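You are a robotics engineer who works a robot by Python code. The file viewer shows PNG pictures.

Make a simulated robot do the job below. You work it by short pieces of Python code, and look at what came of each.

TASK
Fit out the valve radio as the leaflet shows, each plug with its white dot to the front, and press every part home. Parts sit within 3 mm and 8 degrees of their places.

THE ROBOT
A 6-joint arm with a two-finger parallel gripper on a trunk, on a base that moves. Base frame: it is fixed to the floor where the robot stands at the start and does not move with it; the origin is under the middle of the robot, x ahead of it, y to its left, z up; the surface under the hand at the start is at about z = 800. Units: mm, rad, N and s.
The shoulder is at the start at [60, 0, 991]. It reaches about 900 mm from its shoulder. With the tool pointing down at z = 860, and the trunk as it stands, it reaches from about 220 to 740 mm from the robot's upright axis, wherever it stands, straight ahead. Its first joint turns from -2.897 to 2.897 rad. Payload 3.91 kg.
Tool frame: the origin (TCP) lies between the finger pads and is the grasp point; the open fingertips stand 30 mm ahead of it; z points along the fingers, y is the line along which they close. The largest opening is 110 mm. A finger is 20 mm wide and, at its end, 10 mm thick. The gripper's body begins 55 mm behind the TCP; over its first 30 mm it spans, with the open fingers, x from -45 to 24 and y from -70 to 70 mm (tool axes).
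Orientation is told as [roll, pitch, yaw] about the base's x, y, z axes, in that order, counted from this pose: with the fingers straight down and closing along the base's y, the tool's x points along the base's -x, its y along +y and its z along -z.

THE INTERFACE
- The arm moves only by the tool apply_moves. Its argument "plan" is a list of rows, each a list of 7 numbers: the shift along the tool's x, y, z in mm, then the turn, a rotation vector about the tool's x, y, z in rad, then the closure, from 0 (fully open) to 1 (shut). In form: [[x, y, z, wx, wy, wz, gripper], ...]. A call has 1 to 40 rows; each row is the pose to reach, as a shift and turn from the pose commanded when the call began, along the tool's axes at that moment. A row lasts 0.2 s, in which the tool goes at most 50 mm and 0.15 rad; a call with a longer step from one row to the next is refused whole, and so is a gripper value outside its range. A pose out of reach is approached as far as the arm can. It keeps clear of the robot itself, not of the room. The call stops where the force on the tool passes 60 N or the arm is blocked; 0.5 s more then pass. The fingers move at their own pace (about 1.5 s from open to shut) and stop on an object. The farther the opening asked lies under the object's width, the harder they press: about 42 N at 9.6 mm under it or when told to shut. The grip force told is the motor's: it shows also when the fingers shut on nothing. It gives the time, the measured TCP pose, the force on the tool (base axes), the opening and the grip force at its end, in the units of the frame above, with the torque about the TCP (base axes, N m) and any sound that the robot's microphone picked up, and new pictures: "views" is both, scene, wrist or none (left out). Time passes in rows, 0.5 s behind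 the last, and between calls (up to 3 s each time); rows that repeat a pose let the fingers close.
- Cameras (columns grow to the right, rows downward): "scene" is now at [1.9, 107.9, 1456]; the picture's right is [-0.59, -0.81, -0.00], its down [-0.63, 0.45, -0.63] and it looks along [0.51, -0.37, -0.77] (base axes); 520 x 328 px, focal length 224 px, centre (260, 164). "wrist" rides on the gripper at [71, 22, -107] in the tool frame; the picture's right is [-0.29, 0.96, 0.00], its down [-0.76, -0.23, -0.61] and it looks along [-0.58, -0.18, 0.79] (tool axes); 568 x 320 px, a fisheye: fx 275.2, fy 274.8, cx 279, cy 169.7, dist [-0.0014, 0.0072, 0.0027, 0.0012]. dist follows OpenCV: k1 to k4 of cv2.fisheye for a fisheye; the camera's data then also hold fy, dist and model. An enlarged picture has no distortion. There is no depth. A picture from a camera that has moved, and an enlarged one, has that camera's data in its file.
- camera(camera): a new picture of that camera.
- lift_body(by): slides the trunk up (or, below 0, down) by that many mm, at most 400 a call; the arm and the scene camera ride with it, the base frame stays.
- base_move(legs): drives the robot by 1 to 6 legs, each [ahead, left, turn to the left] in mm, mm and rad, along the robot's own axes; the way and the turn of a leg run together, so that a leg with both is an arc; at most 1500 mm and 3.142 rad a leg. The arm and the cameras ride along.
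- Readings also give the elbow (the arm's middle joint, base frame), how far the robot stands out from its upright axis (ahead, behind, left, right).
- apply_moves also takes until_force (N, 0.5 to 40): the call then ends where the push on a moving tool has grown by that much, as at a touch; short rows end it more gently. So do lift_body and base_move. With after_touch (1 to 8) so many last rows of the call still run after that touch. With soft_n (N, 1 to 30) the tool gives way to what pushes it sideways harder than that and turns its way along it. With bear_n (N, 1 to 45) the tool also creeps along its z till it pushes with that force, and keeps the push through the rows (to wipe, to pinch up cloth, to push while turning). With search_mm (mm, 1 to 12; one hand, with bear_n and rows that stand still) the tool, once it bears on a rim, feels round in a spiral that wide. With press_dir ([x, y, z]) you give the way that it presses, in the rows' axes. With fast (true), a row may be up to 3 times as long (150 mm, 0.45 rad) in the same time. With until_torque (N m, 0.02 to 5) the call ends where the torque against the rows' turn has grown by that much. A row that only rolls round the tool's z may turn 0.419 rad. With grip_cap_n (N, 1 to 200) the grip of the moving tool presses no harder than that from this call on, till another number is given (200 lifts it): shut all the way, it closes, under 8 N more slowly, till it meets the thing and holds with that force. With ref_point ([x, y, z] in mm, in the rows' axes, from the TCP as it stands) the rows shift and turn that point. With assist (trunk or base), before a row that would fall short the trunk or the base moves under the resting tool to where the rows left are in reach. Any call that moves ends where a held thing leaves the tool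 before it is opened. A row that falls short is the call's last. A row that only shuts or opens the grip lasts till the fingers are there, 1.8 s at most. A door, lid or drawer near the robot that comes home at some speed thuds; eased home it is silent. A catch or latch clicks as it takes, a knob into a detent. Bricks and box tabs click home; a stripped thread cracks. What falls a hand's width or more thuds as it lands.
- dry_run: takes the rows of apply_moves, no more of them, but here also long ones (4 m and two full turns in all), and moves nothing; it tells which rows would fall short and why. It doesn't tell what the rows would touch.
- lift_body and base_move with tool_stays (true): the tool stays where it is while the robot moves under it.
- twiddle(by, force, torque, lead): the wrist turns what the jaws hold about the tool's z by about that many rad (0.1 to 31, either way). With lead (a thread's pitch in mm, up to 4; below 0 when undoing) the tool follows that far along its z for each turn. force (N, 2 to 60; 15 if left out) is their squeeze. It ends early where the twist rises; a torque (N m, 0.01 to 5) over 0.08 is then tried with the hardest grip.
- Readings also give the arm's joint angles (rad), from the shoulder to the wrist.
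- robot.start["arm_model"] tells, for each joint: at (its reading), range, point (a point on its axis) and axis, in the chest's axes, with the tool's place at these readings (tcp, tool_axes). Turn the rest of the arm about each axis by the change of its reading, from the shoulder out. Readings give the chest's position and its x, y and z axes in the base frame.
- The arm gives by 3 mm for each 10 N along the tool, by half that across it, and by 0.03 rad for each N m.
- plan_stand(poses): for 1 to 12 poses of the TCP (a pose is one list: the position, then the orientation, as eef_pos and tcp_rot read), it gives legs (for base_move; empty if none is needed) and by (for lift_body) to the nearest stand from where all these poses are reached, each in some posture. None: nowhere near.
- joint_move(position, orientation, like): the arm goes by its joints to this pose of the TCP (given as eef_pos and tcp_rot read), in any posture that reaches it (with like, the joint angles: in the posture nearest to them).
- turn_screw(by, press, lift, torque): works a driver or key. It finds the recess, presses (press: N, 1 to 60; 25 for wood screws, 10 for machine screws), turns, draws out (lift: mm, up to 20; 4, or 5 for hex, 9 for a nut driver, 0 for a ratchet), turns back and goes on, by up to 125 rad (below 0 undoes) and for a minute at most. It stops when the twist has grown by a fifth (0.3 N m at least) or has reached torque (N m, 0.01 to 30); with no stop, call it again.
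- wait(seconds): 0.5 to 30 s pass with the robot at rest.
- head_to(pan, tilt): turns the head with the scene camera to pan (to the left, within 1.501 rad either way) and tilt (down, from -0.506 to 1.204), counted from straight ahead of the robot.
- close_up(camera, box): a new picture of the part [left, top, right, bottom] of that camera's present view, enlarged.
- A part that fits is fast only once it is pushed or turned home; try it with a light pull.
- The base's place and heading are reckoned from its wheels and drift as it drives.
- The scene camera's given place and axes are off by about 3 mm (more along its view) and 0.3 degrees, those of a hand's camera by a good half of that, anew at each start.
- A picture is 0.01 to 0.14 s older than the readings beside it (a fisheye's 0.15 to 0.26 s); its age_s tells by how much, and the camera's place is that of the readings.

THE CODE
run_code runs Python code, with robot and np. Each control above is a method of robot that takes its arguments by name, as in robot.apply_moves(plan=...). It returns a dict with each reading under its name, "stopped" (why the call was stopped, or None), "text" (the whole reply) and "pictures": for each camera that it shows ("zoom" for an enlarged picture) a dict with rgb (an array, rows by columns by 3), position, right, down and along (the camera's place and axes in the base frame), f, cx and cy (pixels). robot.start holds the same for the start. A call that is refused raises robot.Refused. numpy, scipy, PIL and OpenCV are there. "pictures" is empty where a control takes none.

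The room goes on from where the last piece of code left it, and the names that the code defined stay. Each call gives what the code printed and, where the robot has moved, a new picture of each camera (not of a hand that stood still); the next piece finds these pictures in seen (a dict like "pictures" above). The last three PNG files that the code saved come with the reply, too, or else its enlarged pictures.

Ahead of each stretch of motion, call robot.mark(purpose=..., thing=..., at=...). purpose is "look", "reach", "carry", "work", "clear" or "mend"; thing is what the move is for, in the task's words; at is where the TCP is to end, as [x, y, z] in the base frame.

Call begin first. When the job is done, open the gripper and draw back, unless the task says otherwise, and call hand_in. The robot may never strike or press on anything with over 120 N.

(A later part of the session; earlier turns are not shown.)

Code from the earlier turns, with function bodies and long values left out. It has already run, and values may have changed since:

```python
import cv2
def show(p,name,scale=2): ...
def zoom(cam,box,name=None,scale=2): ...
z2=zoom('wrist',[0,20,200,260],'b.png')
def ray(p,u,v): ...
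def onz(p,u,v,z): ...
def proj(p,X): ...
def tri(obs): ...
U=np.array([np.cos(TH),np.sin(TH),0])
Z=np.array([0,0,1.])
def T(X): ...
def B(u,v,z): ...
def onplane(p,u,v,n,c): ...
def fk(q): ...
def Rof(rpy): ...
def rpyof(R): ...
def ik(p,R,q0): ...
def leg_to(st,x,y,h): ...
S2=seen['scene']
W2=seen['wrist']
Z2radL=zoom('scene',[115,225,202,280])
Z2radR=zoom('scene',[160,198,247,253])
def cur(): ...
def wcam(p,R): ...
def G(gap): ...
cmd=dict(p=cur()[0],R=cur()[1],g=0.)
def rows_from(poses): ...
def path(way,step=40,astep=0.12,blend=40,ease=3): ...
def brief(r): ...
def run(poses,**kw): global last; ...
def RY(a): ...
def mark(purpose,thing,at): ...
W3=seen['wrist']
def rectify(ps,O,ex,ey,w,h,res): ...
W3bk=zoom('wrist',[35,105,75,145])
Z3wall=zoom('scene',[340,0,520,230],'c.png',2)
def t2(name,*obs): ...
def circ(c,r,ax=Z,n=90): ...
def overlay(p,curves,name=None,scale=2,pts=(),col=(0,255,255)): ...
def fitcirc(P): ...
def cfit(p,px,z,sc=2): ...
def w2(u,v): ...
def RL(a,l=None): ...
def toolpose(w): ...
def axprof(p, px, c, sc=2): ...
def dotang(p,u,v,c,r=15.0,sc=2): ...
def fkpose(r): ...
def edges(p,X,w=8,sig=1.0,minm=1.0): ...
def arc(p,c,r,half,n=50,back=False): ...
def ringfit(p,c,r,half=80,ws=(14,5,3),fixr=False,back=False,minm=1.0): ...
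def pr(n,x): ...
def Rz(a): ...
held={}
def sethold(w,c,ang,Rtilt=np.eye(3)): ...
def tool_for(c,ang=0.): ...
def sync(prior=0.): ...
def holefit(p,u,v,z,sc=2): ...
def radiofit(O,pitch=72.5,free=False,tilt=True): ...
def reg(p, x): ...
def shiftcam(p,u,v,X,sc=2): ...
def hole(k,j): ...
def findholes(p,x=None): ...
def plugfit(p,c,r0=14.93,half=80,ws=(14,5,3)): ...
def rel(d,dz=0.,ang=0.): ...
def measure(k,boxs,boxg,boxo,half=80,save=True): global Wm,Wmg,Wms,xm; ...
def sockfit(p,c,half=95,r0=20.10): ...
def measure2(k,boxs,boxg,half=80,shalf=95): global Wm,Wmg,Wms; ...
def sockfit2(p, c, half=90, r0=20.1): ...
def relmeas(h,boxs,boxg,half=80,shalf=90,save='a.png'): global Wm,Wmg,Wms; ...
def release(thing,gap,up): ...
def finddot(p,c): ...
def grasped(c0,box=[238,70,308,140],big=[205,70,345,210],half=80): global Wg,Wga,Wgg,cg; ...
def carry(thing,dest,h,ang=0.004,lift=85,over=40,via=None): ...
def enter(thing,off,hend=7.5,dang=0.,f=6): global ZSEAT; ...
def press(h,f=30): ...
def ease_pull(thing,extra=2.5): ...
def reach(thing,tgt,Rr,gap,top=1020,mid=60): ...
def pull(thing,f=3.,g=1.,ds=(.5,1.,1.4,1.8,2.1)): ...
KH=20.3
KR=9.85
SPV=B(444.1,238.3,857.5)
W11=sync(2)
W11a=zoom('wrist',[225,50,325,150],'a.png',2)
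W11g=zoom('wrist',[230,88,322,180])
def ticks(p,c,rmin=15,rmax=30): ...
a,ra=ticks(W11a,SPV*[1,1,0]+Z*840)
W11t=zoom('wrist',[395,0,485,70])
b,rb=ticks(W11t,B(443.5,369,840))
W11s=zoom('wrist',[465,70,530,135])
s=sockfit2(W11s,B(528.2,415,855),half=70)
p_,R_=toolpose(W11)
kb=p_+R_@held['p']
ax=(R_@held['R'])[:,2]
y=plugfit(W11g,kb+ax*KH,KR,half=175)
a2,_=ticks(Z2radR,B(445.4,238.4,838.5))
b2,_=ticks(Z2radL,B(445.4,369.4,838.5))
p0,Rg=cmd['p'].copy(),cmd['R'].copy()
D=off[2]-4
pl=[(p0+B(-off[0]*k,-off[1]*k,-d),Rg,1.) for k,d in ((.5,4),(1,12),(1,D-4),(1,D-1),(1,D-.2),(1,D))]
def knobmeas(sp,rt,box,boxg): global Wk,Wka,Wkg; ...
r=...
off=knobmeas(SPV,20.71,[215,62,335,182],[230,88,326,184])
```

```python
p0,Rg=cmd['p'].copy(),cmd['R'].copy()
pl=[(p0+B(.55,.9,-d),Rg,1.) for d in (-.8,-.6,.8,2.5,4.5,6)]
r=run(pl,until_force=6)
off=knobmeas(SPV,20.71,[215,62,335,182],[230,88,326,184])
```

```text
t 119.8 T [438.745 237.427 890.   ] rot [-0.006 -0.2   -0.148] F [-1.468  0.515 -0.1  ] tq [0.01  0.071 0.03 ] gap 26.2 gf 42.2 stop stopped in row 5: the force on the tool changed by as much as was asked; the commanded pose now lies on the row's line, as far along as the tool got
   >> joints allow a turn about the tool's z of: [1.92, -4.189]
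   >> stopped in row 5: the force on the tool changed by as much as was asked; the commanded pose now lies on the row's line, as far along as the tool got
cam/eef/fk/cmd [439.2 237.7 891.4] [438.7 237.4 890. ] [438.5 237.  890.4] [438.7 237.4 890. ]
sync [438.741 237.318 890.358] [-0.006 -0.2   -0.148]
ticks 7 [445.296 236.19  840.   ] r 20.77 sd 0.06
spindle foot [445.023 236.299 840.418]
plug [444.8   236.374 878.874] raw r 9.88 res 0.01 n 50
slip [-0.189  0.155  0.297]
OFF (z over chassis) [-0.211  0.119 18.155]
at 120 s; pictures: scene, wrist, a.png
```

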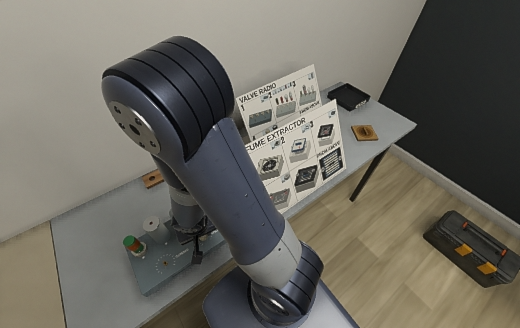

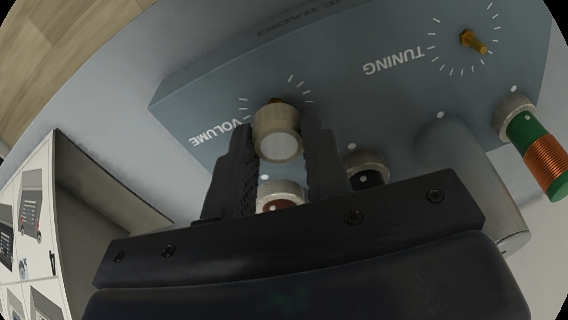

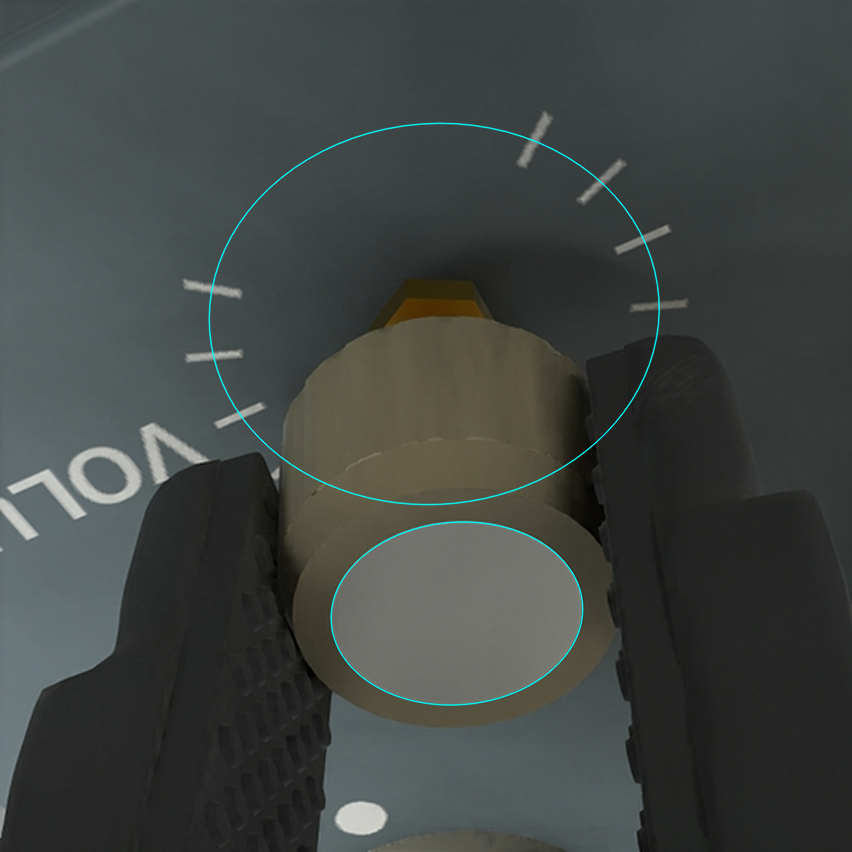

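```python
p0,Rg=cmd['p'].copy(),cmd['R'].copy()
pl=[(p0+B(-.15,0,-d),Rg,1.) for d in np.arange(1.5,23,2)]
r=run(pl,until_force=14)
off=knobmeas(SPV,20.71,[215,62,335,182],[230,88,326,184])
```

```text
t 122.3 T [436.903 236.874 877.   ] rot [-0.007 -0.201 -0.145] F [-0.273  2.643  3.9  ] tq [-0.075  0.086  0.05 ] gap 26.2 gf 42.0 stop stopped in row 10: the force on the tool changed by as much as was asked; the commanded pose now lies on the row's line, as far along as the tool got
   >> joints allow a turn about the tool's z of: [1.745, -4.363]
   >> heard: snap
   >> stopped in row 10: the force on the tool changed by as much as was asked; the commanded pose now lies on the row's line, as far along as the tool got
cam/eef/fk/cmd [438.7 237.1 876.9] [436.9 236.9 877. ] [438.7 237.2 876.2] [436.9 236.9 877. ]
sync [437.788 237.028 876.695] [-0.006 -0.201 -0.145]
ticks 4 [445.565 235.409 840.   ] r 21.14 sd 0.05
spindle foot [443.655 236.17  842.607]
plug [444.321 235.745 864.33 ] raw r 9.87 res 0.01 n 50
slip [-0.118  0.145  0.251]
OFF (z over chassis) [ 0.696 -0.394  1.424]
at 122 s; pictures: scene, wrist, a.png
```

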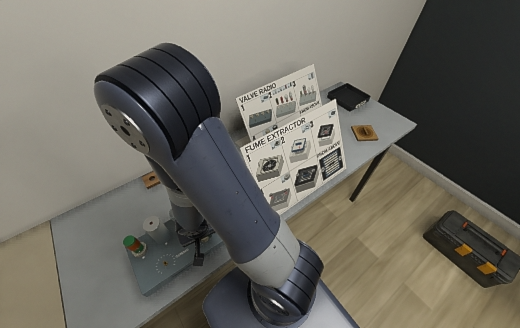

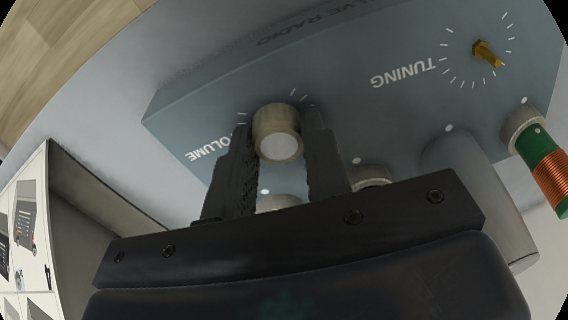

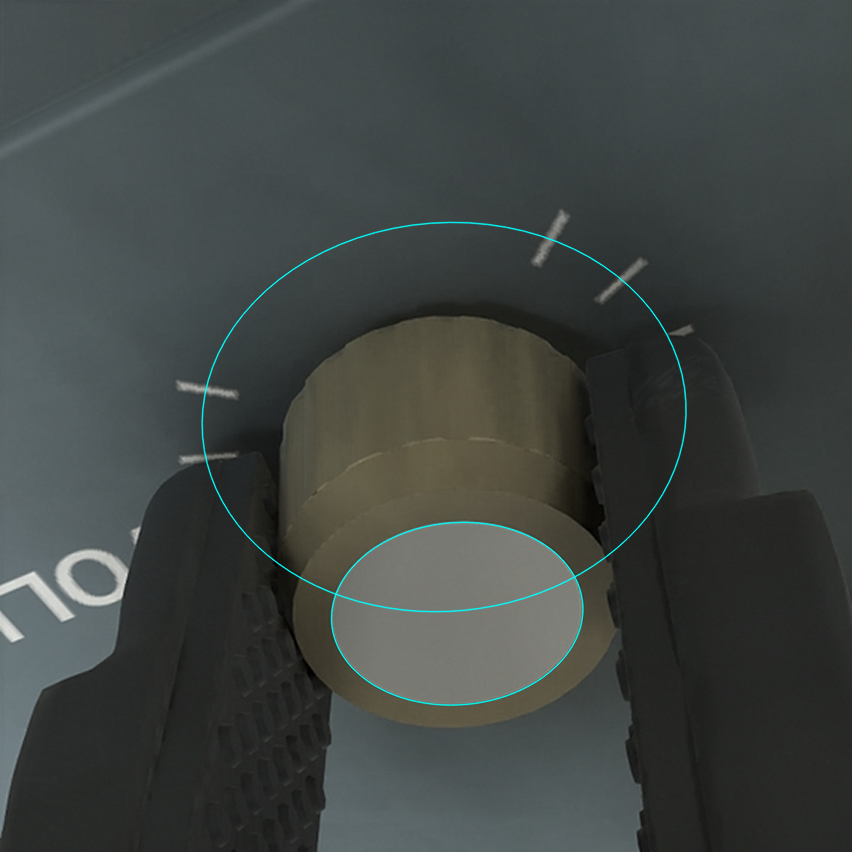

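```python
r=pull('cream volume knob',6.,ds=(.8,1.5,2.1,2.6,3.0,3.4))
print('knob',T(onz(W3bk,392/1.5,470/1.5,820.8)),'leaflet BR',T(onz(W3bk,647/1.5,327/1.5,802)))
t2('bk',(W3bk,392/.75,470/.75),(z2,582,895))
t2('fume TR',(Z3wall,514,283),(W2,196*2,224*2));t2('fume BR',(Z3wall,545,479),(W2,196*2,88*2));t2('valve TR',(Z3wall,451,183),(W3,44*2,233*2))
print('leg',T(onz(Z3wall,560/2,572/2,0)),'toolbox',T(onz(S2,425,237,0)),T(onz(S2,425,237,150)),T(onz(S2,485,287,0)))
```

```text
cam/eef/fk/cmd [438.7 237.1 876.9] [436.9 236.9 877. ] [438.7 237.2 876.2] [437.8 237.  876.7]
sync [438.23  237.104 876.542] [-0.006 -0.201 -0.146]
t 123.4 T [436.903 236.874 877.   ] rot [-0.008 -0.201 -0.142] F [ 1.565 -0.024  4.3  ] tq [-0.057  0.072  0.12 ] gap 26.3 gf 42.2 stop stopped in row 3: the force on the tool changed by as much as was asked; the commanded pose now lies on the row's line, as far along as the tool got
   >> joints allow a turn about the tool's z of: [1.745, -4.363]
   >> stopped in row 3: the force on the tool changed by as much as was asked; the commanded pose now lies on the row's line, as far along as the tool got
rose -0.08391192423994198
knob [ 626.897 -581.261  820.8  ] leaflet BR [ 619.785 -523.591  802.   ]
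bk [ 625.957 -574.537  824.598] [1.16, 1.16]
fume TR [ 529.739 -401.815 1054.863] [2.72, 2.72]
fume BR [ 381.281 -398.537  797.71 ] [2.49, 2.49]
valve TR [ 773.922 -529.09  1056.161] [0.55, 0.55]
leg [ 410.227 -861.607    0.   ] toolbox [  -89.521 -1042.463     0.   ] [ -69.474 -917.32   150.   ] [ -476.649 -1035.142     0.   ]
at 123 s; pictures: scene, wrist
```

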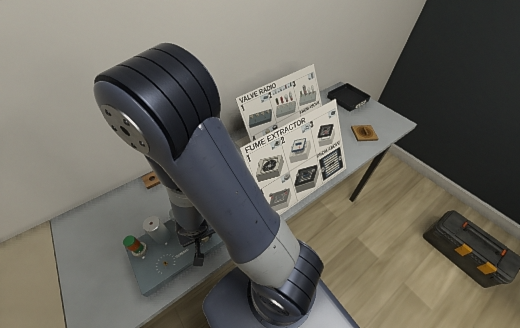

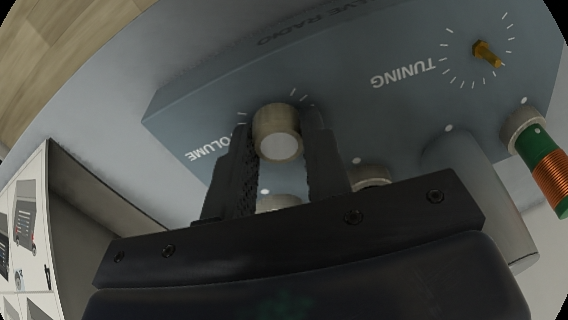

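```python
sync();p0,Rg=cmd['p'].copy(),cmd['R'].copy();up=B(425,225,1015)
mark('clear','cream volume knob',up)
cmd['g']=G(46)
r=run([(p0,Rg,G(46))]+path([(p0+Z*50,Rg,G(52)),(up,RL(0),G(60))],blend=25))
if not r['stopped']:
    Zchk=zoom('scene',[115,185,235,280],'c.png',2)
    mark('reach','black tuning knob',B(425,-205,1015))
    last=r=robot.base_move(legs=[[0,-430,0]]);brief(r);print(r['robot x, y, heading'],T(r['chest position']))
```

```text
cam/eef/fk/cmd [438.6 237.1 876.9] [436.9 236.9 877. ] [438.1 236.5 876.1] [436.9 236.9 877. ]
sync [437.924 236.715 876.508] [-0.007 -0.201 -0.144]
t 127.2 T [ 425.192  225.693 1014.5  ] rot [ 0.006 -0.204 -0.004] F [0.003 0.224 0.7  ] tq [-0.009  0.018 -0.02 ] gap 60.0 gf 0.0 stop None
   >> joints allow a turn about the tool's z of: [2.443, -3.316]
t 129.7 T [ 419.776 -205.791 1013.9  ] rot [ 0.007 -0.205  0.002] F [-0.047 -0.133 -0.1  ] tq [0.036 0.017 0.   ] gap 60.0 gf 0.0 stop None
[-21.3, -304.2, -0.46] [ 109.837 -286.282 1089.9  ]
at 130 s; pictures: scene, wrist, c.png
```

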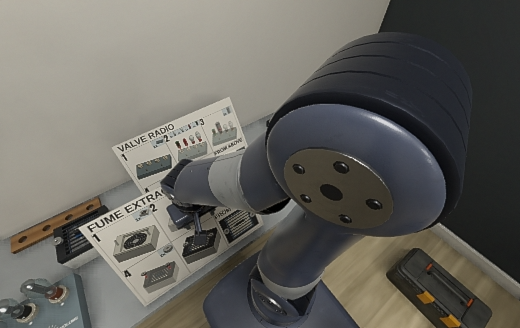

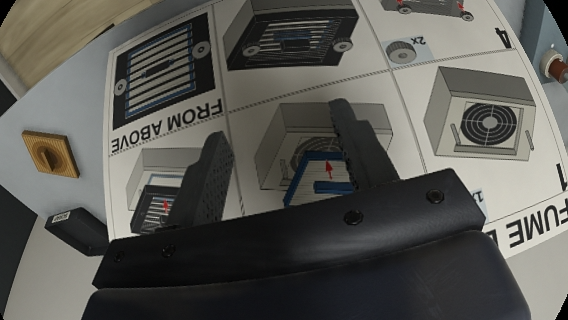

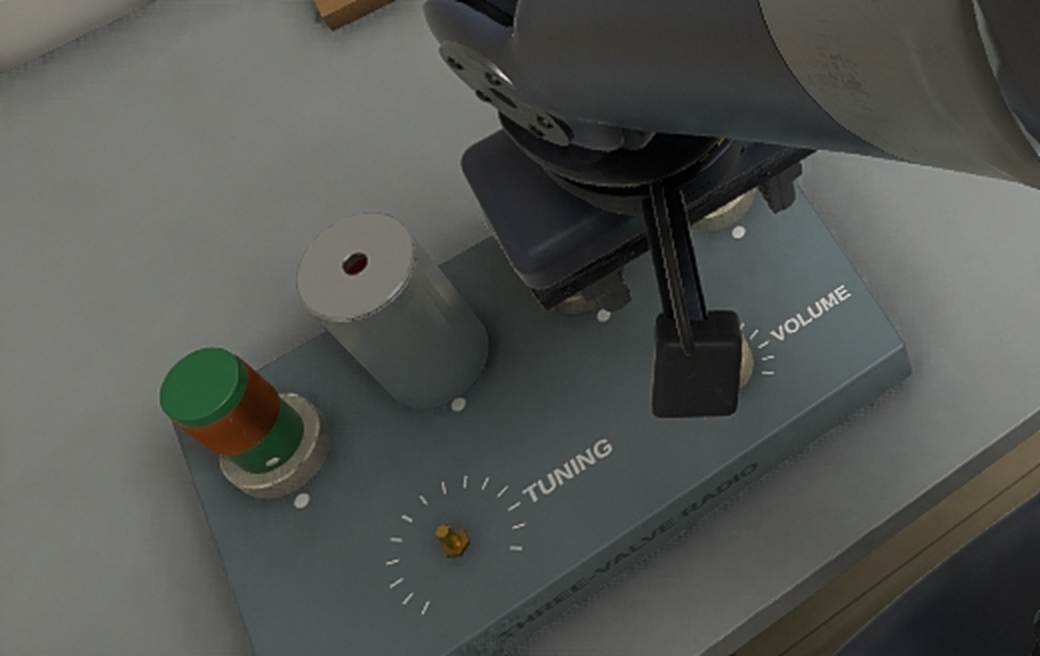

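```python
S12=seen['scene'];W12=seen['wrist']
print('BL',T(onz(S12,145,305.5,801)),'BR',T(onz(W12,109,51,801)))
sync()
Rb=RL(.15);kc=B(627,-580,800.5);tk=kc+Z*33-(Rb[:,2]*[1,1,0])*22.5
mark('reach','black tuning knob',tk)
h=tk+Z*40
pl=path([(B(445,-540,1014),RL(.1),G(60)),(tk+Z*150-U*6,Rb,G(60)),(h+Z*3,Rb,G(60))],blend=75)+[(h+Z*.6,Rb,G(60)),(h,Rb,G(60))]
for p,R,g in pl: print(T(p).round(0))
t=robot.dry_run(plan=rows_from(pl))['text'];print(len(pl),t);assert 'every row' in t
assert np.linalg.norm(T(onz(S12,145,305.5,801))[:2]-[378,30])<15
r=run(pl)
W13=sync(2);W13a=zoom('wrist',[215,45,345,175],'a.png',1.5)
```

```text
BL [383.155  33.895 801.   ] BR [ 377.775 -398.626  801.   ]
cam/eef/fk/cmd [ 419.8 -207.3 1013.5] [ 419.8 -205.8 1013.9] [ 420.  -207.1 1013. ] [ 425.  225. 1015.]
sync [ 419.9   -206.853 1013.339] [ 0.007 -0.204  0.001]
[ 421. -220. 1013.]
[ 423. -246. 1013.]
[ 426. -284. 1013.]
[ 429. -323. 1014.]
[ 432. -362. 1014.]
[ 435. -401. 1014.]
[ 437. -440. 1014.]
[ 441. -478. 1014.]
[ 454. -515. 1012.]
[ 481. -542. 1008.]
[ 516. -557. 1001.]
[ 553. -566.  995.]
[ 588. -574.  981.]
[ 614. -580.  953.]
[ 620. -581.  915.]
[ 622. -581.  889.]
[ 623. -581.  876.]
[ 623. -581.  874.]
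[ 623. -581.  874.]
19 every row is in reach
t 134.5 T [ 623.46  -578.762  873.9  ] rot [-0.001 -0.199  0.145] F [-0.541 -0.26  -0.5  ] tq [-0.027 -0.013 -0.05 ] gap 60.0 gf 0.0 stop None
   >> joints allow a turn about the tool's z of: [3.84, -2.094]
cam/eef/fk/cmd [ 623.6 -577.5  875.7] [ 623.5 -578.8  873.9] [ 624.2 -578.9  874.3] [ 622.6 -580.7  873.5]
sync [ 623.423 -579.232  874.187] [-0.001 -0.199  0.146]
at 134 s; pictures: scene, wrist, a.png
```

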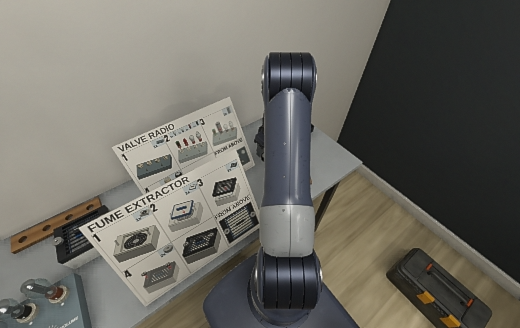

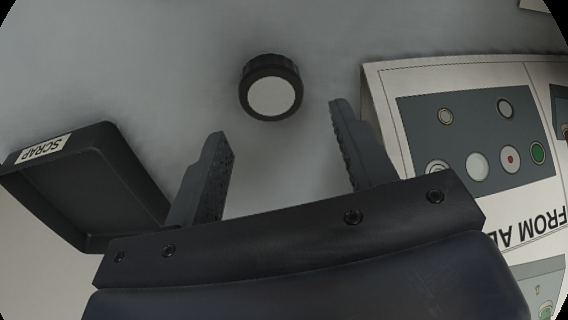

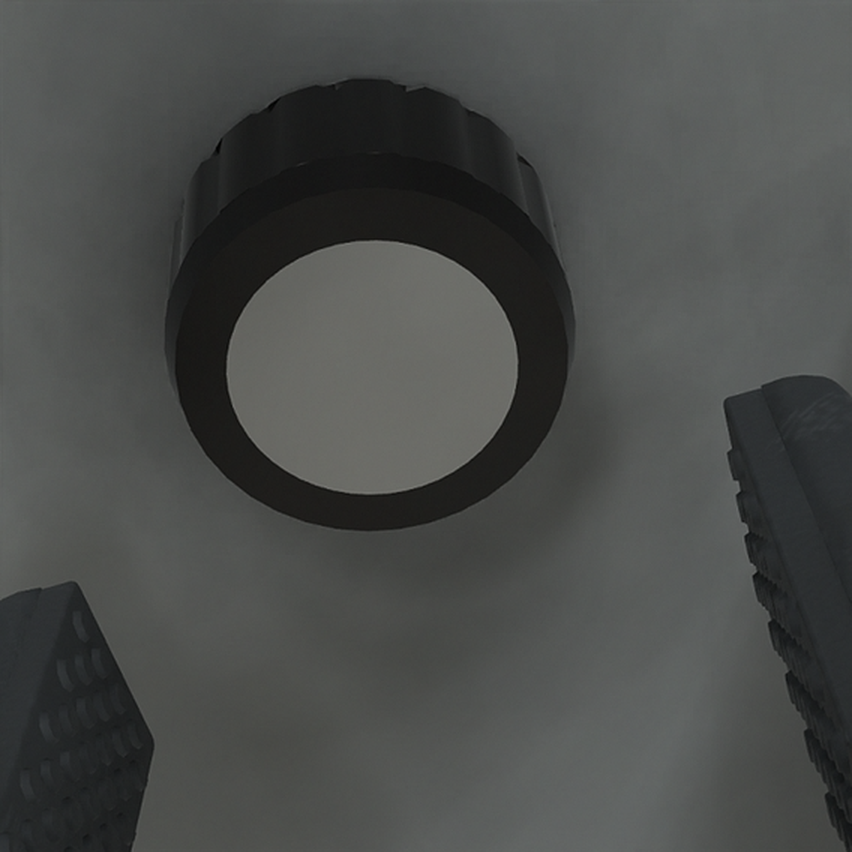

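```python
c0=onz(W13a,372/1.5,366/1.5,820.8)
y=ringfit(W13a,c0,14.3,half=175,ws=(14,6,3));pr('inlay',y)
x=ringfit(W13a,y[0]-Z*20.3,20,half=70,ws=(14,6,3));pr('bottom',x)
print('leaflet corner',T(onz(W13,361,63,802)))
p_,R_=toolpose(W13);print(T(x[0]-p_))
```

```text
inlay [ 625.736 -579.146  820.8  ] r 14.92 res 0.02 n 50
bottom [ 625.377 -579.066  800.5  ] r 20.94 res 0.08 n 48
leaflet corner [ 618.985 -516.185  802.   ]
[  1.817  -1.554 -75.15 ]
at 134 s; pictures: none, as the robot has not moved
```

```python
p0,Rg=cmd['p'].copy(),cmd['R'].copy();t=p0+B(-2.7,-1.75,-40.8)
mark('reach','black tuning knob',t)
r=run([(t+Z*d,Rg,G(g)) for d,g in ((32,58),(18,56),(6,56),(1.5,56),(0,52))]+[(t,Rg,1.)])
Wg=sync(2);Wgg=zoom('wrist',[218,75,334,191]);p_,R_=toolpose(Wg)
x=ringfit(Wgg,x[0],20.94,half=50,ws=(20,8,3));pr('bottom',x);print(R_.T@(x[0]-p_))
y=ringfit(Wgg,x[0]+Z*20.8,14.9,half=175,ws=(14,6,3));pr('inlay',y);print(R_.T@(y[0]-p_))
overlay(Wgg,[circ(x[0],x[1]),circ(y[0],y[1])],'a.png',1.5);
```

```text
t 136.7 T [ 620.015 -581.75   832.9  ] rot [-0.003 -0.199  0.149] F [-0.411 -0.53   0.3  ] tq [-0.031  0.018 -0.01 ] gap 40.7 gf 42.4 stop None
   >> joints allow a turn about the tool's z of: [3.84, -1.92]
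cam/eef/fk/cmd [ 620.4 -582.8  833.3] [ 620.  -581.8  832.9] [ 621.2 -581.4  833.1] [ 620.7 -581.   833.4]
sync [ 620.7   -581.559  833.196] [-0.002 -0.2    0.149]
bottom [ 625.591 -582.442  800.5  ] r 20.85 res 0.05 n 49
[ 1.379 -0.4   33.209]
inlay [ 625.434 -582.397  821.3  ] r 14.83 res 0.04 n 50
[-2.601 -0.346 12.792]
at 137 s; pictures: scene, wrist, a.png
```

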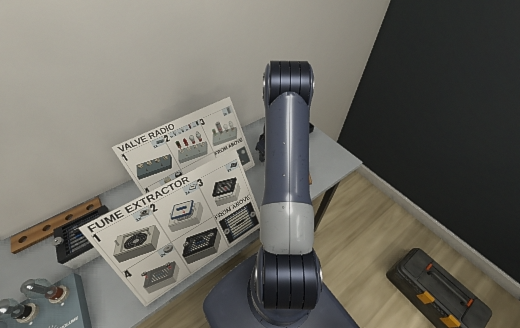

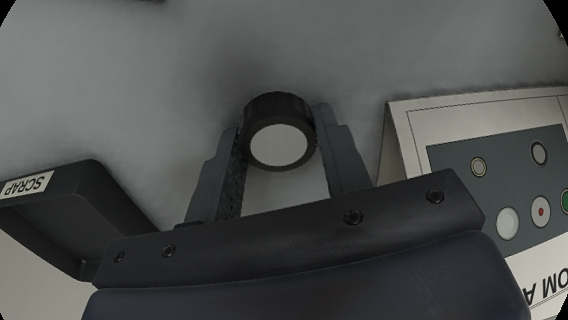

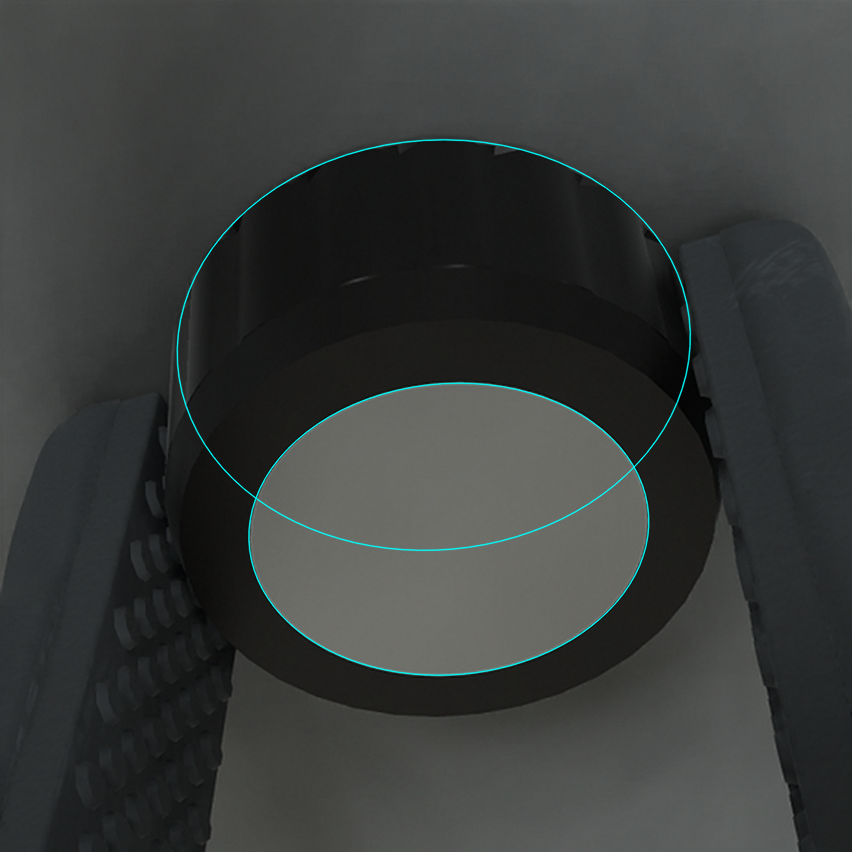

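```python
KH=20.6;y=ringfit(Wgg,x[0]+Z*KH,14.9,half=175,ws=(14,6,3));pr('inlay',y);KR=y[1]
sethold(Wg,y[0]-Z*KH,0.)
p0,Rg=cmd['p'].copy(),cmd['R'].copy();R1=Rz(-.12)@Rg
SPT=B(443.3,367.2,858.9)
mark('carry','black tuning knob',tool_for(SPT-Z*15,-.12)[0])
pl=path([(p0+Z*120-U*5,Rg,1.),(B(440,-545,1015),Rg,1.),(B(432,-63,1020),R1,1.)],blend=70)
for p,R,g in pl: print(T(p).round(0))
t=robot.dry_run(plan=rows_from(pl))['text'];print(len(pl),t);assert 'every row' in t
r=run(pl)
if not r['stopped']:
    last=r=robot.base_move(legs=[[0,430,0]]);brief(r);print(r['robot x, y, heading'],T(r['chest position']))
```

```text
inlay [ 625.624 -582.412  821.1  ] r 14.86 res 0.04 n 50
held [ 1.342 -0.375 33.216]
[ 620. -582.  846.]
[ 619. -582.  873.]
[ 615. -581.  913.]
[ 597. -578.  947.]
[ 565. -571.  970.]
[ 529. -563.  984.]
[ 492. -555.  997.]
[ 460. -535. 1008.]
[ 442. -501. 1015.]
[ 439. -461. 1016.]
[ 438. -421. 1016.]
[ 437. -382. 1017.]
[ 437. -342. 1017.]
[ 436. -302. 1018.]
[ 435. -262. 1018.]
[ 435. -222. 1018.]
[ 434. -182. 1019.]
[ 433. -143. 1019.]
[ 433. -103. 1020.]
[ 432.  -76. 1020.]
[ 432.  -63. 1020.]
21 every row is in reach
t 141.9 T [ 429.014  -61.421 1019.4  ] rot [-0.005 -0.198  0.034] F [-0.764 -0.257  0.1  ] tq [-0.009 -0.004 -0.04 ] gap 40.7 gf 41.8 stop None
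   >> joints allow a turn about the tool's z of: [2.094, -3.84]
t 144.6 T [ 428.846  358.833 1019.9  ] rot [-0.005 -0.198  0.034] F [-0.087  0.18  -0.2  ] tq [0.032 0.026 0.02 ] gap 40.7 gf 41.5 stop None
[159.5, 75.7, -0.454] [ 112.1    137.916 1091.7  ]
at 145 s; pictures: scene, wrist
```

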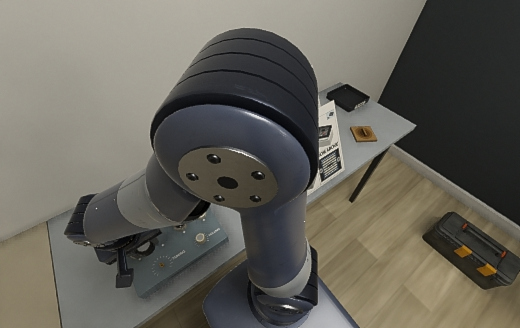

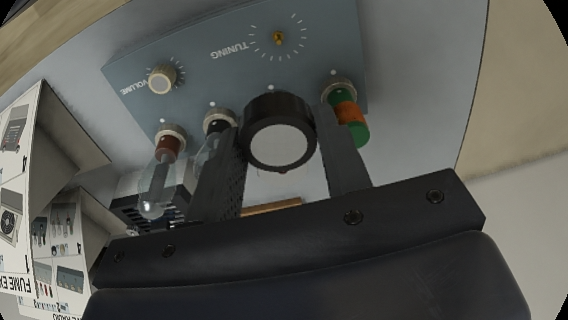

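```python
W14=sync();W14a=zoom('wrist',[240,2,320,76]);a,ra=ticks(W14a,onz(W14,278,37,840),21,33)
p_,R_=toolpose(W14);kb=p_+R_@held['p'];ax=(R_@held['R'])[:,2];off=T(kb-a);print(off,T(ax))
assert abs(ra-26.73)<.4 and np.linalg.norm(off[:2])<25
p0,Rg=cmd['p'].copy(),cmd['R'].copy();t=p0-B(*off)+Z*26
pl=path([(t+Z*50,Rg,1.),(t+Z*6,Rg,1.)],step=35,blend=20)+[(t+Z*d,Rg,1.) for d in (2.5,.8,.2,0)]
r=run(pl)
off=knobmeas(a,26.73,[210,45,340,175],[218,75,334,191])
```

```text
cam/eef/fk/cmd [ 429.7  358.1 1020.2] [ 428.8  358.8 1019.9] [ 430.3  359.5 1020.3] [ 432.  -63. 1020.]
sync [ 429.788  358.966 1020.145] [-0.003 -0.198  0.033]
ticks 14 [439.764 365.031 840.   ] r 26.66 sd 0.04
[ -4.8    -7.146 147.35 ] [ 0.002 -0.     1.   ]
t 147.0 T [434.786 367.016 897.2  ] rot [-0.007 -0.198  0.034] F [-0.22   0.227 -1.3  ] tq [0.   0.   0.03] gap 40.7 gf 42.0 stop None
   >> joints allow a turn about the tool's z of: [1.92, -4.014]
cam/eef/fk/cmd [434.9 364.7 898. ] [434.8 367.  897.2] [435.8 367.6 898.5] [434.6 366.1 898.8]
sync [435.069 366.539 898.317] [-0.005 -0.198  0.033]
ticks 7 [439.841 365.488 840.   ] r 26.71 sd 0.04
spindle foot [439.913 365.473 839.888]
plug [440.37  364.449 885.76 ] raw r 14.86 res 0.06 n 50
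slip [ 0.205 -0.017 -0.041]
OFF (z over chassis) [ 0.446 -1.077 25.272]
at 147 s; pictures: scene, wrist, a.png
```

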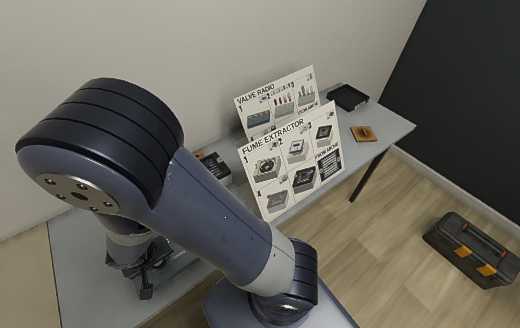

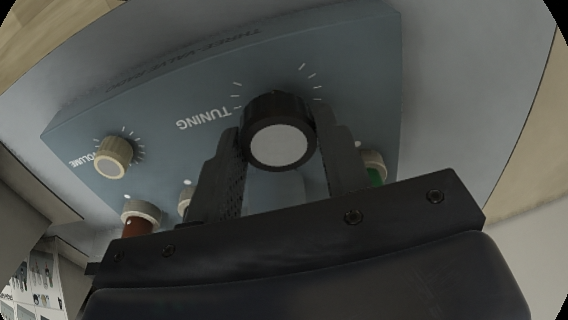

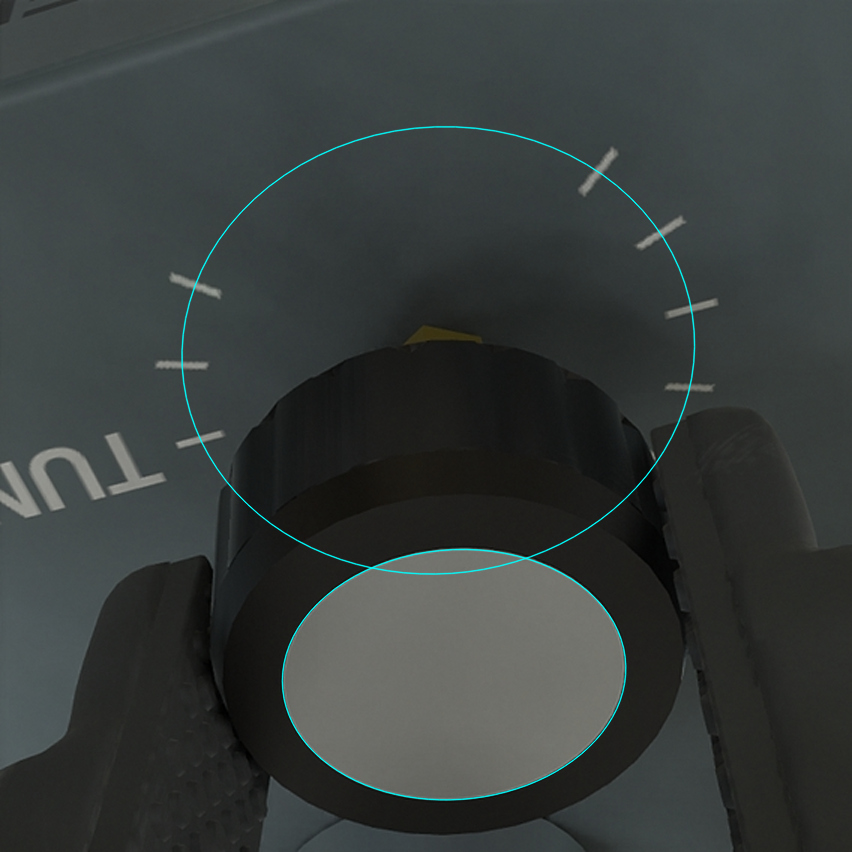

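```python
r=enter('black tuning knob',off-[0,0,4],hend=11,f=5)
off=knobmeas(a,26.73,[210,45,340,175],[218,75,334,191])
```

```text
t 148.4 T [433.802 366.987 890.1  ] rot [-0.005 -0.198  0.034] F [-0.747  0.861  3.2  ] tq [0.081 0.039 0.   ] gap 40.7 gf 41.8 stop None
   >> joints allow a turn about the tool's z of: [1.92, -4.189]
z above seat 13.344665707625836
cam/eef/fk/cmd [434.4 366.9 888.5] [433.8 367.  890.1] [434.8 367.7 890.7] [434.6 367.6 888. ]
sync [434.511 367.416 889.342] [-0.004 -0.197  0.033]
ticks 6 [438.579 367.256 840.   ] r 26.39 sd 0.05
spindle foot [439.806 367.014 838.202]
plug [440.039 366.618 876.059] raw r 14.83 res 0.03 n 50
slip [ 0.35  -0.034 -0.205]
OFF (z over chassis) [ 0.166 -0.37  17.258]
at 148 s; pictures: scene, wrist, a.png
```

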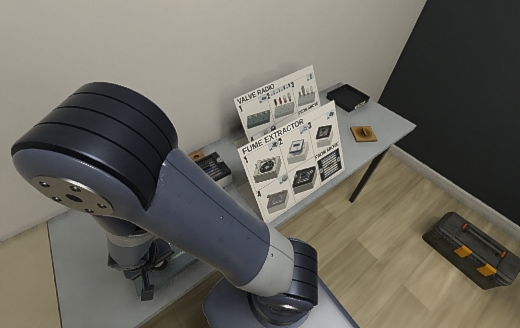

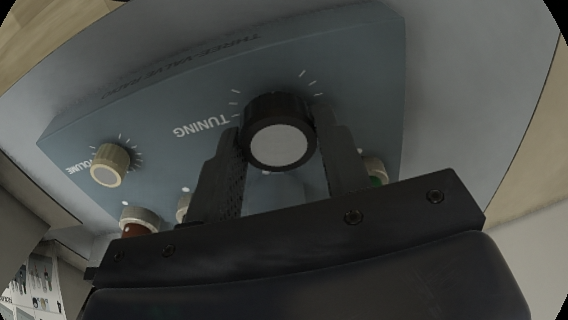

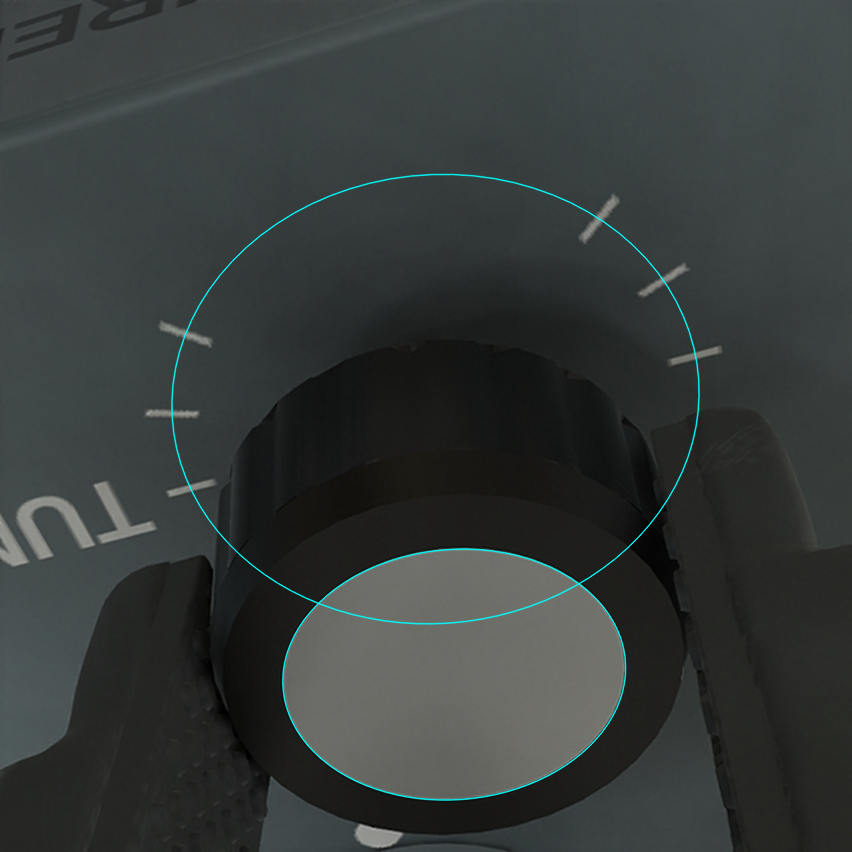

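```python
p0,Rg=cmd['p'].copy(),cmd['R'].copy();z0=fkpose(last)[0][2]
pl=[(p0+B(0,.2,-d),Rg,1.) for d in np.arange(1.5,23,2)]
r=run(pl,until_force=14);print('sank',z0-fkpose(last)[0][2])
off=knobmeas(a,26.73,[205,50,345,190],[218,75,334,191])
```

```text
t 151.1 T [433.736 368.509 874.8  ] rot [-0.001 -0.2    0.034] F [-0.268 -2.903  1.2  ] tq [-0.071  0.01  -0.03 ] gap 40.7 gf 41.8 stop stopped in row 11: the force on the tool changed by as much as was asked; the commanded pose now lies on the row's line, as far along as the tool got
   >> joints allow a turn about the tool's z of: [1.745, -4.189]
   >> heard: snap
   >> stopped in row 11: the force on the tool changed by as much as was asked; the commanded pose now lies on the row's line, as far along as the tool got
sank 13.863108185931992
cam/eef/fk/cmd [434.5 367.5 875.4] [433.7 368.5 874.8] [435.  368.5 876.8] [433.7 368.5 874.8]
sync [434.3   368.332 875.568] [-0.001 -0.199  0.034]
ticks 4 [440.083 367.272 840.   ] r 26.77 sd 0.04
spindle foot [439.925 367.303 840.205]
plug [440.188 367.208 862.999] raw r 14.84 res 0.01 n 50
slip [ 0.386 -0.099 -0.155]
OFF (z over chassis) [ 0.256 -0.079  2.193]
at 151 s; pictures: scene, wrist, a.png
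```

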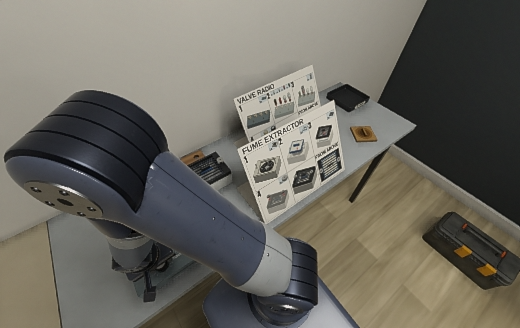

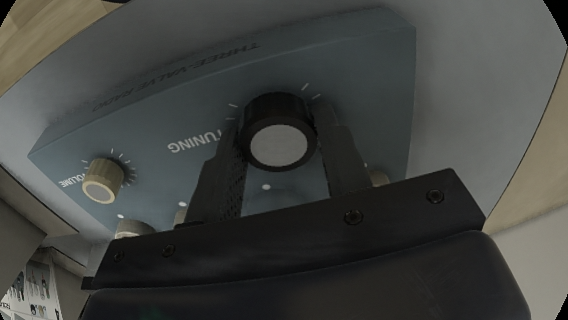

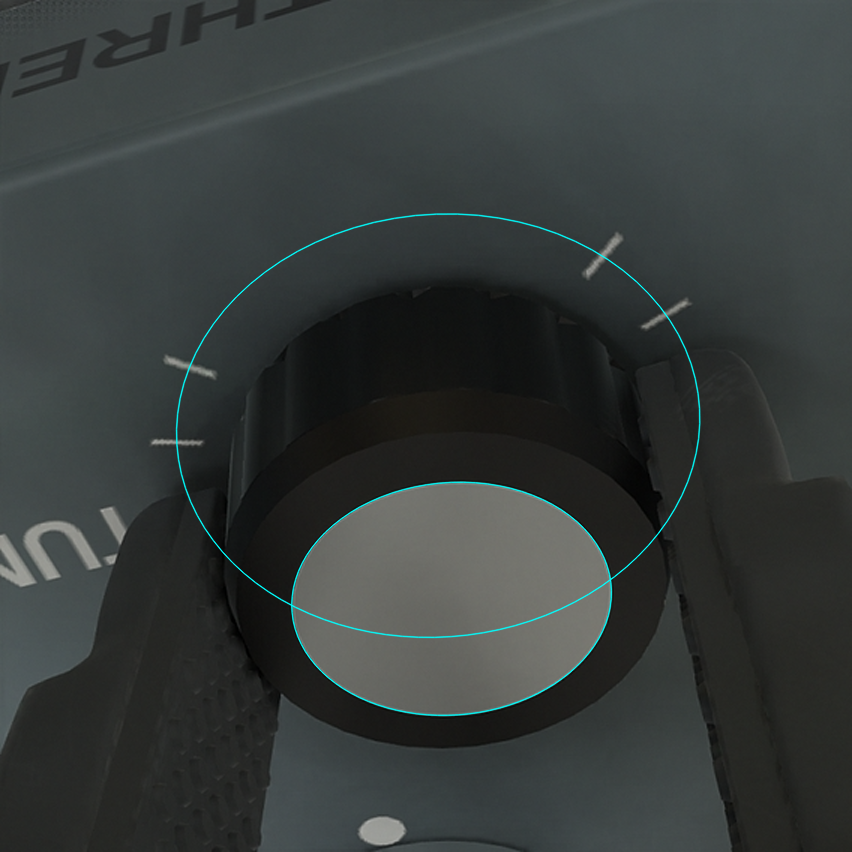

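```python
r=pull('black tuning knob',4.,ds=(.6,1.2,1.7,2.1,2.5,2.9))
if r['stopped'] and 'pop' not in r['text']:
    sync();p0,Rg=cmd['p'].copy(),cmd['R'].copy();up=B(410,305,1060)
    mark('clear','black tuning knob',up)
    cmd['g']=G(60)
    r=run([(p0,Rg,G(60))]+path([(p0+Z*55,Rg,G(80)),(up,RL(.2),0.)],blend=25,ease=4))
    Wf=zoom('wrist',[170,20,400,190],'a.png',2)
    Zf=zoom('scene',[112,185,240,300],'b.png',2)
```

```text
cam/eef/fk/cmd [434.5 367.5 875.4] [433.7 368.5 874.8] [435.  368.5 876.8] [434.3 368.3 875.6]
sync [434.582 368.244 875.952] [-0.001 -0.199  0.034]
t 151.7 T [433.736 368.509 874.8  ] rot [-0.003 -0.198  0.034] F [-0.268 -2.903  1.5  ] tq [-0.035  0.027  0.03 ] gap 40.7 gf 41.8 stop stopped in row 1: the force on the tool changed by as much as was asked; the commanded pose now lies on the row's line, as far along as the tool got
   >> joints allow a turn about the tool's z of: [1.745, -4.189]
   >> stopped in row 1: the force on the tool changed by as much as was asked; the commanded pose now lies on the row's line, as far along as the tool got
rose 0.09999467120155714
cam/eef/fk/cmd [434.6 367.6 875.4] [433.7 368.5 874.8] [435.  368.5 876.9] [433.7 368.5 874.8]
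sync [434.599 368.267 876.001] [-0.002 -0.199  0.034]
t 154.2 T [ 408.164  305.166 1058.6  ] rot [-0.003 -0.201  0.199] F [0.097 0.491 0.3  ] tq [ 0.009  0.027 -0.01 ] gap 107.7 gf 0.1 stop None
   >> joints allow a turn about the tool's z of: [2.443, -3.491]
at 154 s; pictures: scene, wrist, a.png, b.png
```

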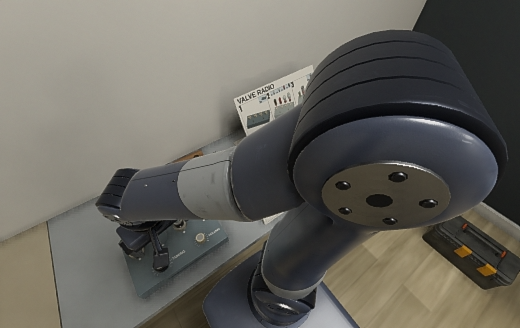

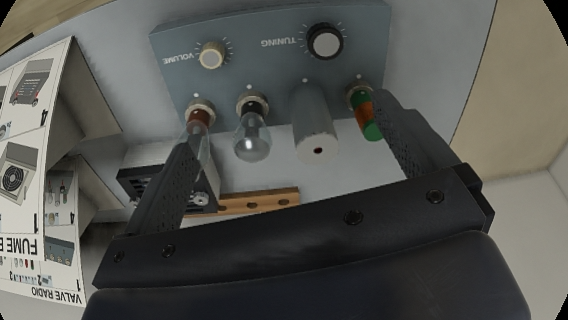

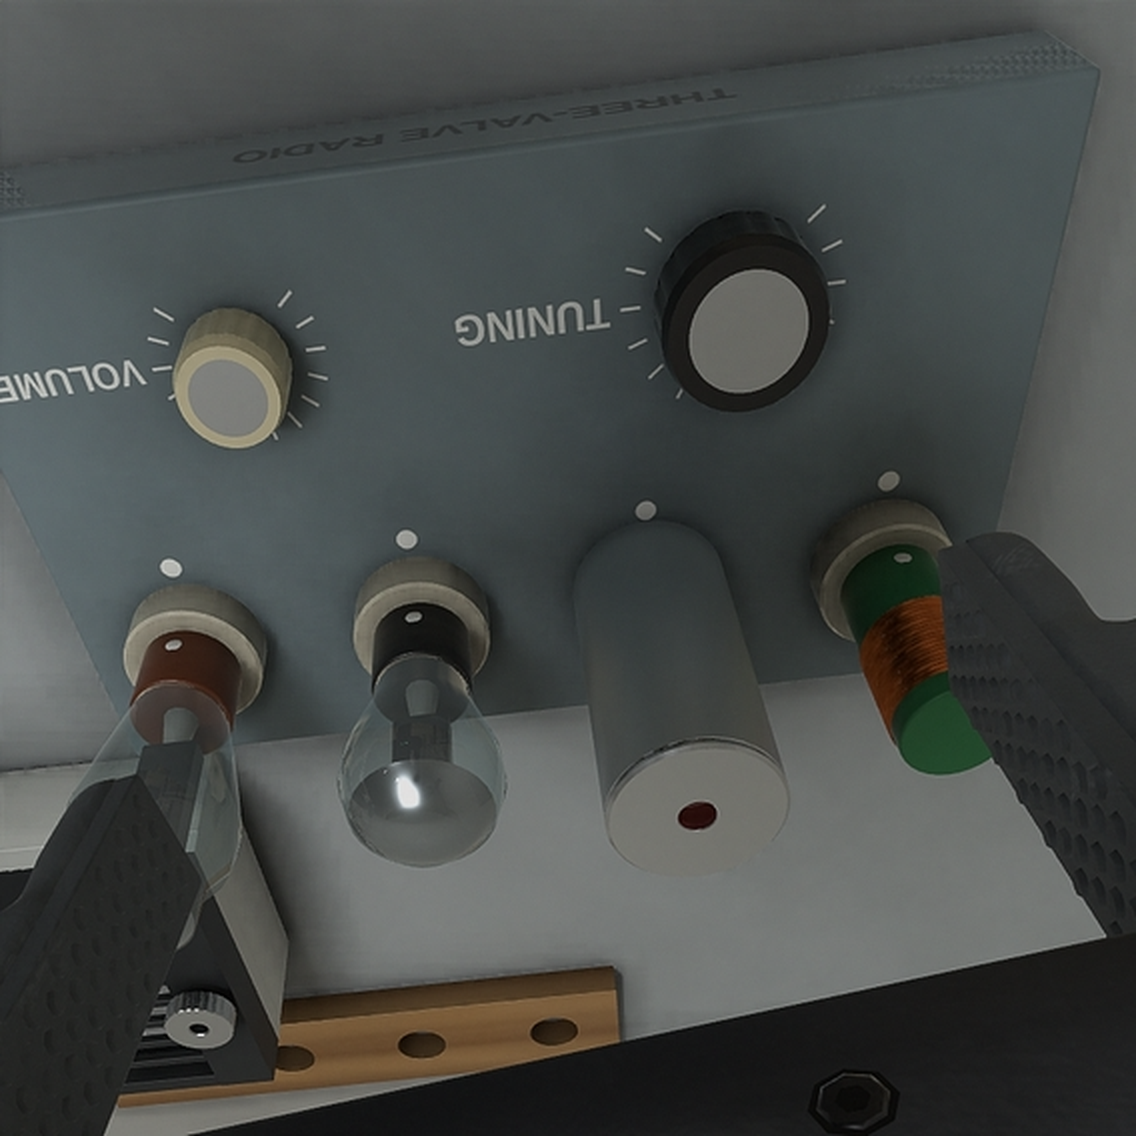

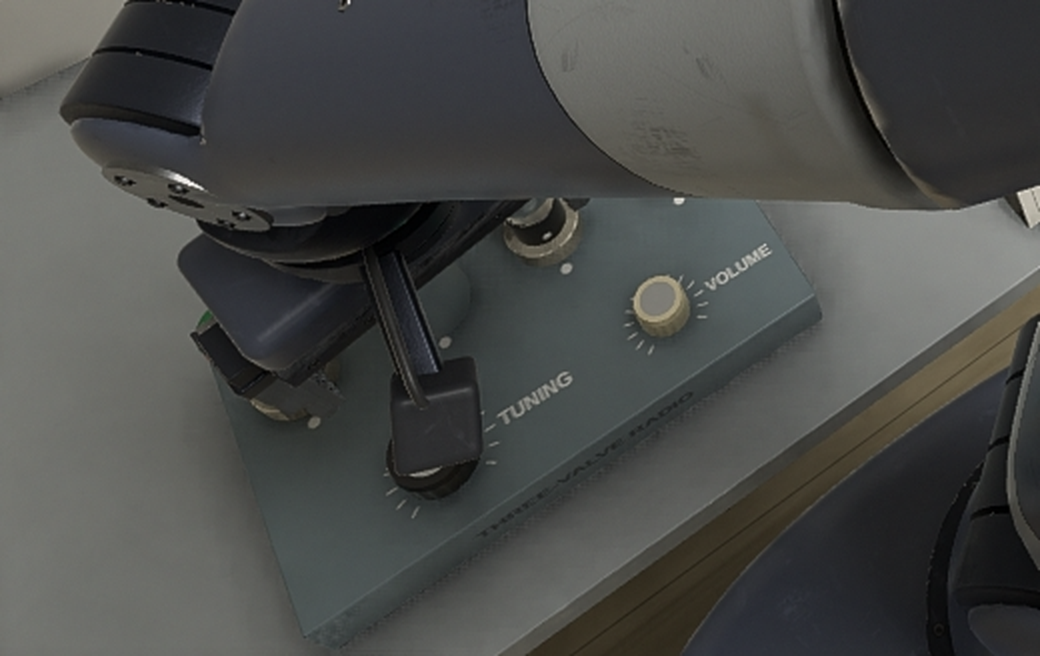

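```python
for nm,box,px,rt,kr,kh in (('cream',[185,30,241,82],(212,53),20.71,9.85,20.3),('black',[295,12,355,70],(324,39),26.73,14.85,20.6)):
    p=zoom('wrist',box);a,ra=ticks(p,onz(seen['wrist'],*px,840),rt-7,rt+7)
    y=ringfit(p,a+Z*23.5,kr,half=175,ws=(10,5,3));o=p['position'];d=y[0]-o;t=((a-o)[:2]@d[:2])/(d[:2]@d[:2]);X=o+t*d
    print(nm,'inlay r %.2f'%y[1],'top rel',T(X-a),'bottom over chassis %.1f'%(X[2]-a[2]-kh))
for k,box in ((4,[178,92,226,134]),(3,[230,85,276,127]),(1,[338,78,384,120])):
    p=zoom('wrist',box);s=sockfit2(p,onz(seen['wrist'],*{4:(200.5,114),3:(252,106),1:(361,98)}[k],855),half=65)
    b=ringfit(p,s,15,half=60,ws=(8,4,3),fixr=True);print(k,'base vs socket',T(b[0]-s),'dot',finddot(p,s))
```

```text
ticks 9 [441.557 237.129 840.   ] r 20.68 sd 0.05
cream inlay r 9.84 top rel [-0.027 -0.046 23.05 ] bottom over chassis 2.7
ticks 8 [440.249 367.844 840.   ] r 26.70 sd 0.11
black inlay r 14.74 top rel [ 0.002 -0.005 22.961] bottom over chassis 2.4
sock [517.454 204.818 867.699] raw r 20.83 res 0.01 n 50
4 base vs socket [ 1.439 -0.549  0.   ] dot [(np.float64(-1.15), np.float64(9.54), 415)]
sock [516.736 273.861 867.695] raw r 20.83 res 0.01 n 50
3 base vs socket [ 1.651 -0.057  0.   ] dot [(np.float64(-0.7), np.float64(9.78), 415)]
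sock [525.496 417.045 854.318] raw r 19.89 res 0.03 n 50
1 base vs socket [-0.093  0.018  0.   ] dot [(np.float64(-0.03), np.float64(7.68), 323), (np.float64(112.87), np.float64(9.81), 525)]
at 154 s; pictures: 343_zoom.png, 344_zoom.png, 345_zoom.png
```

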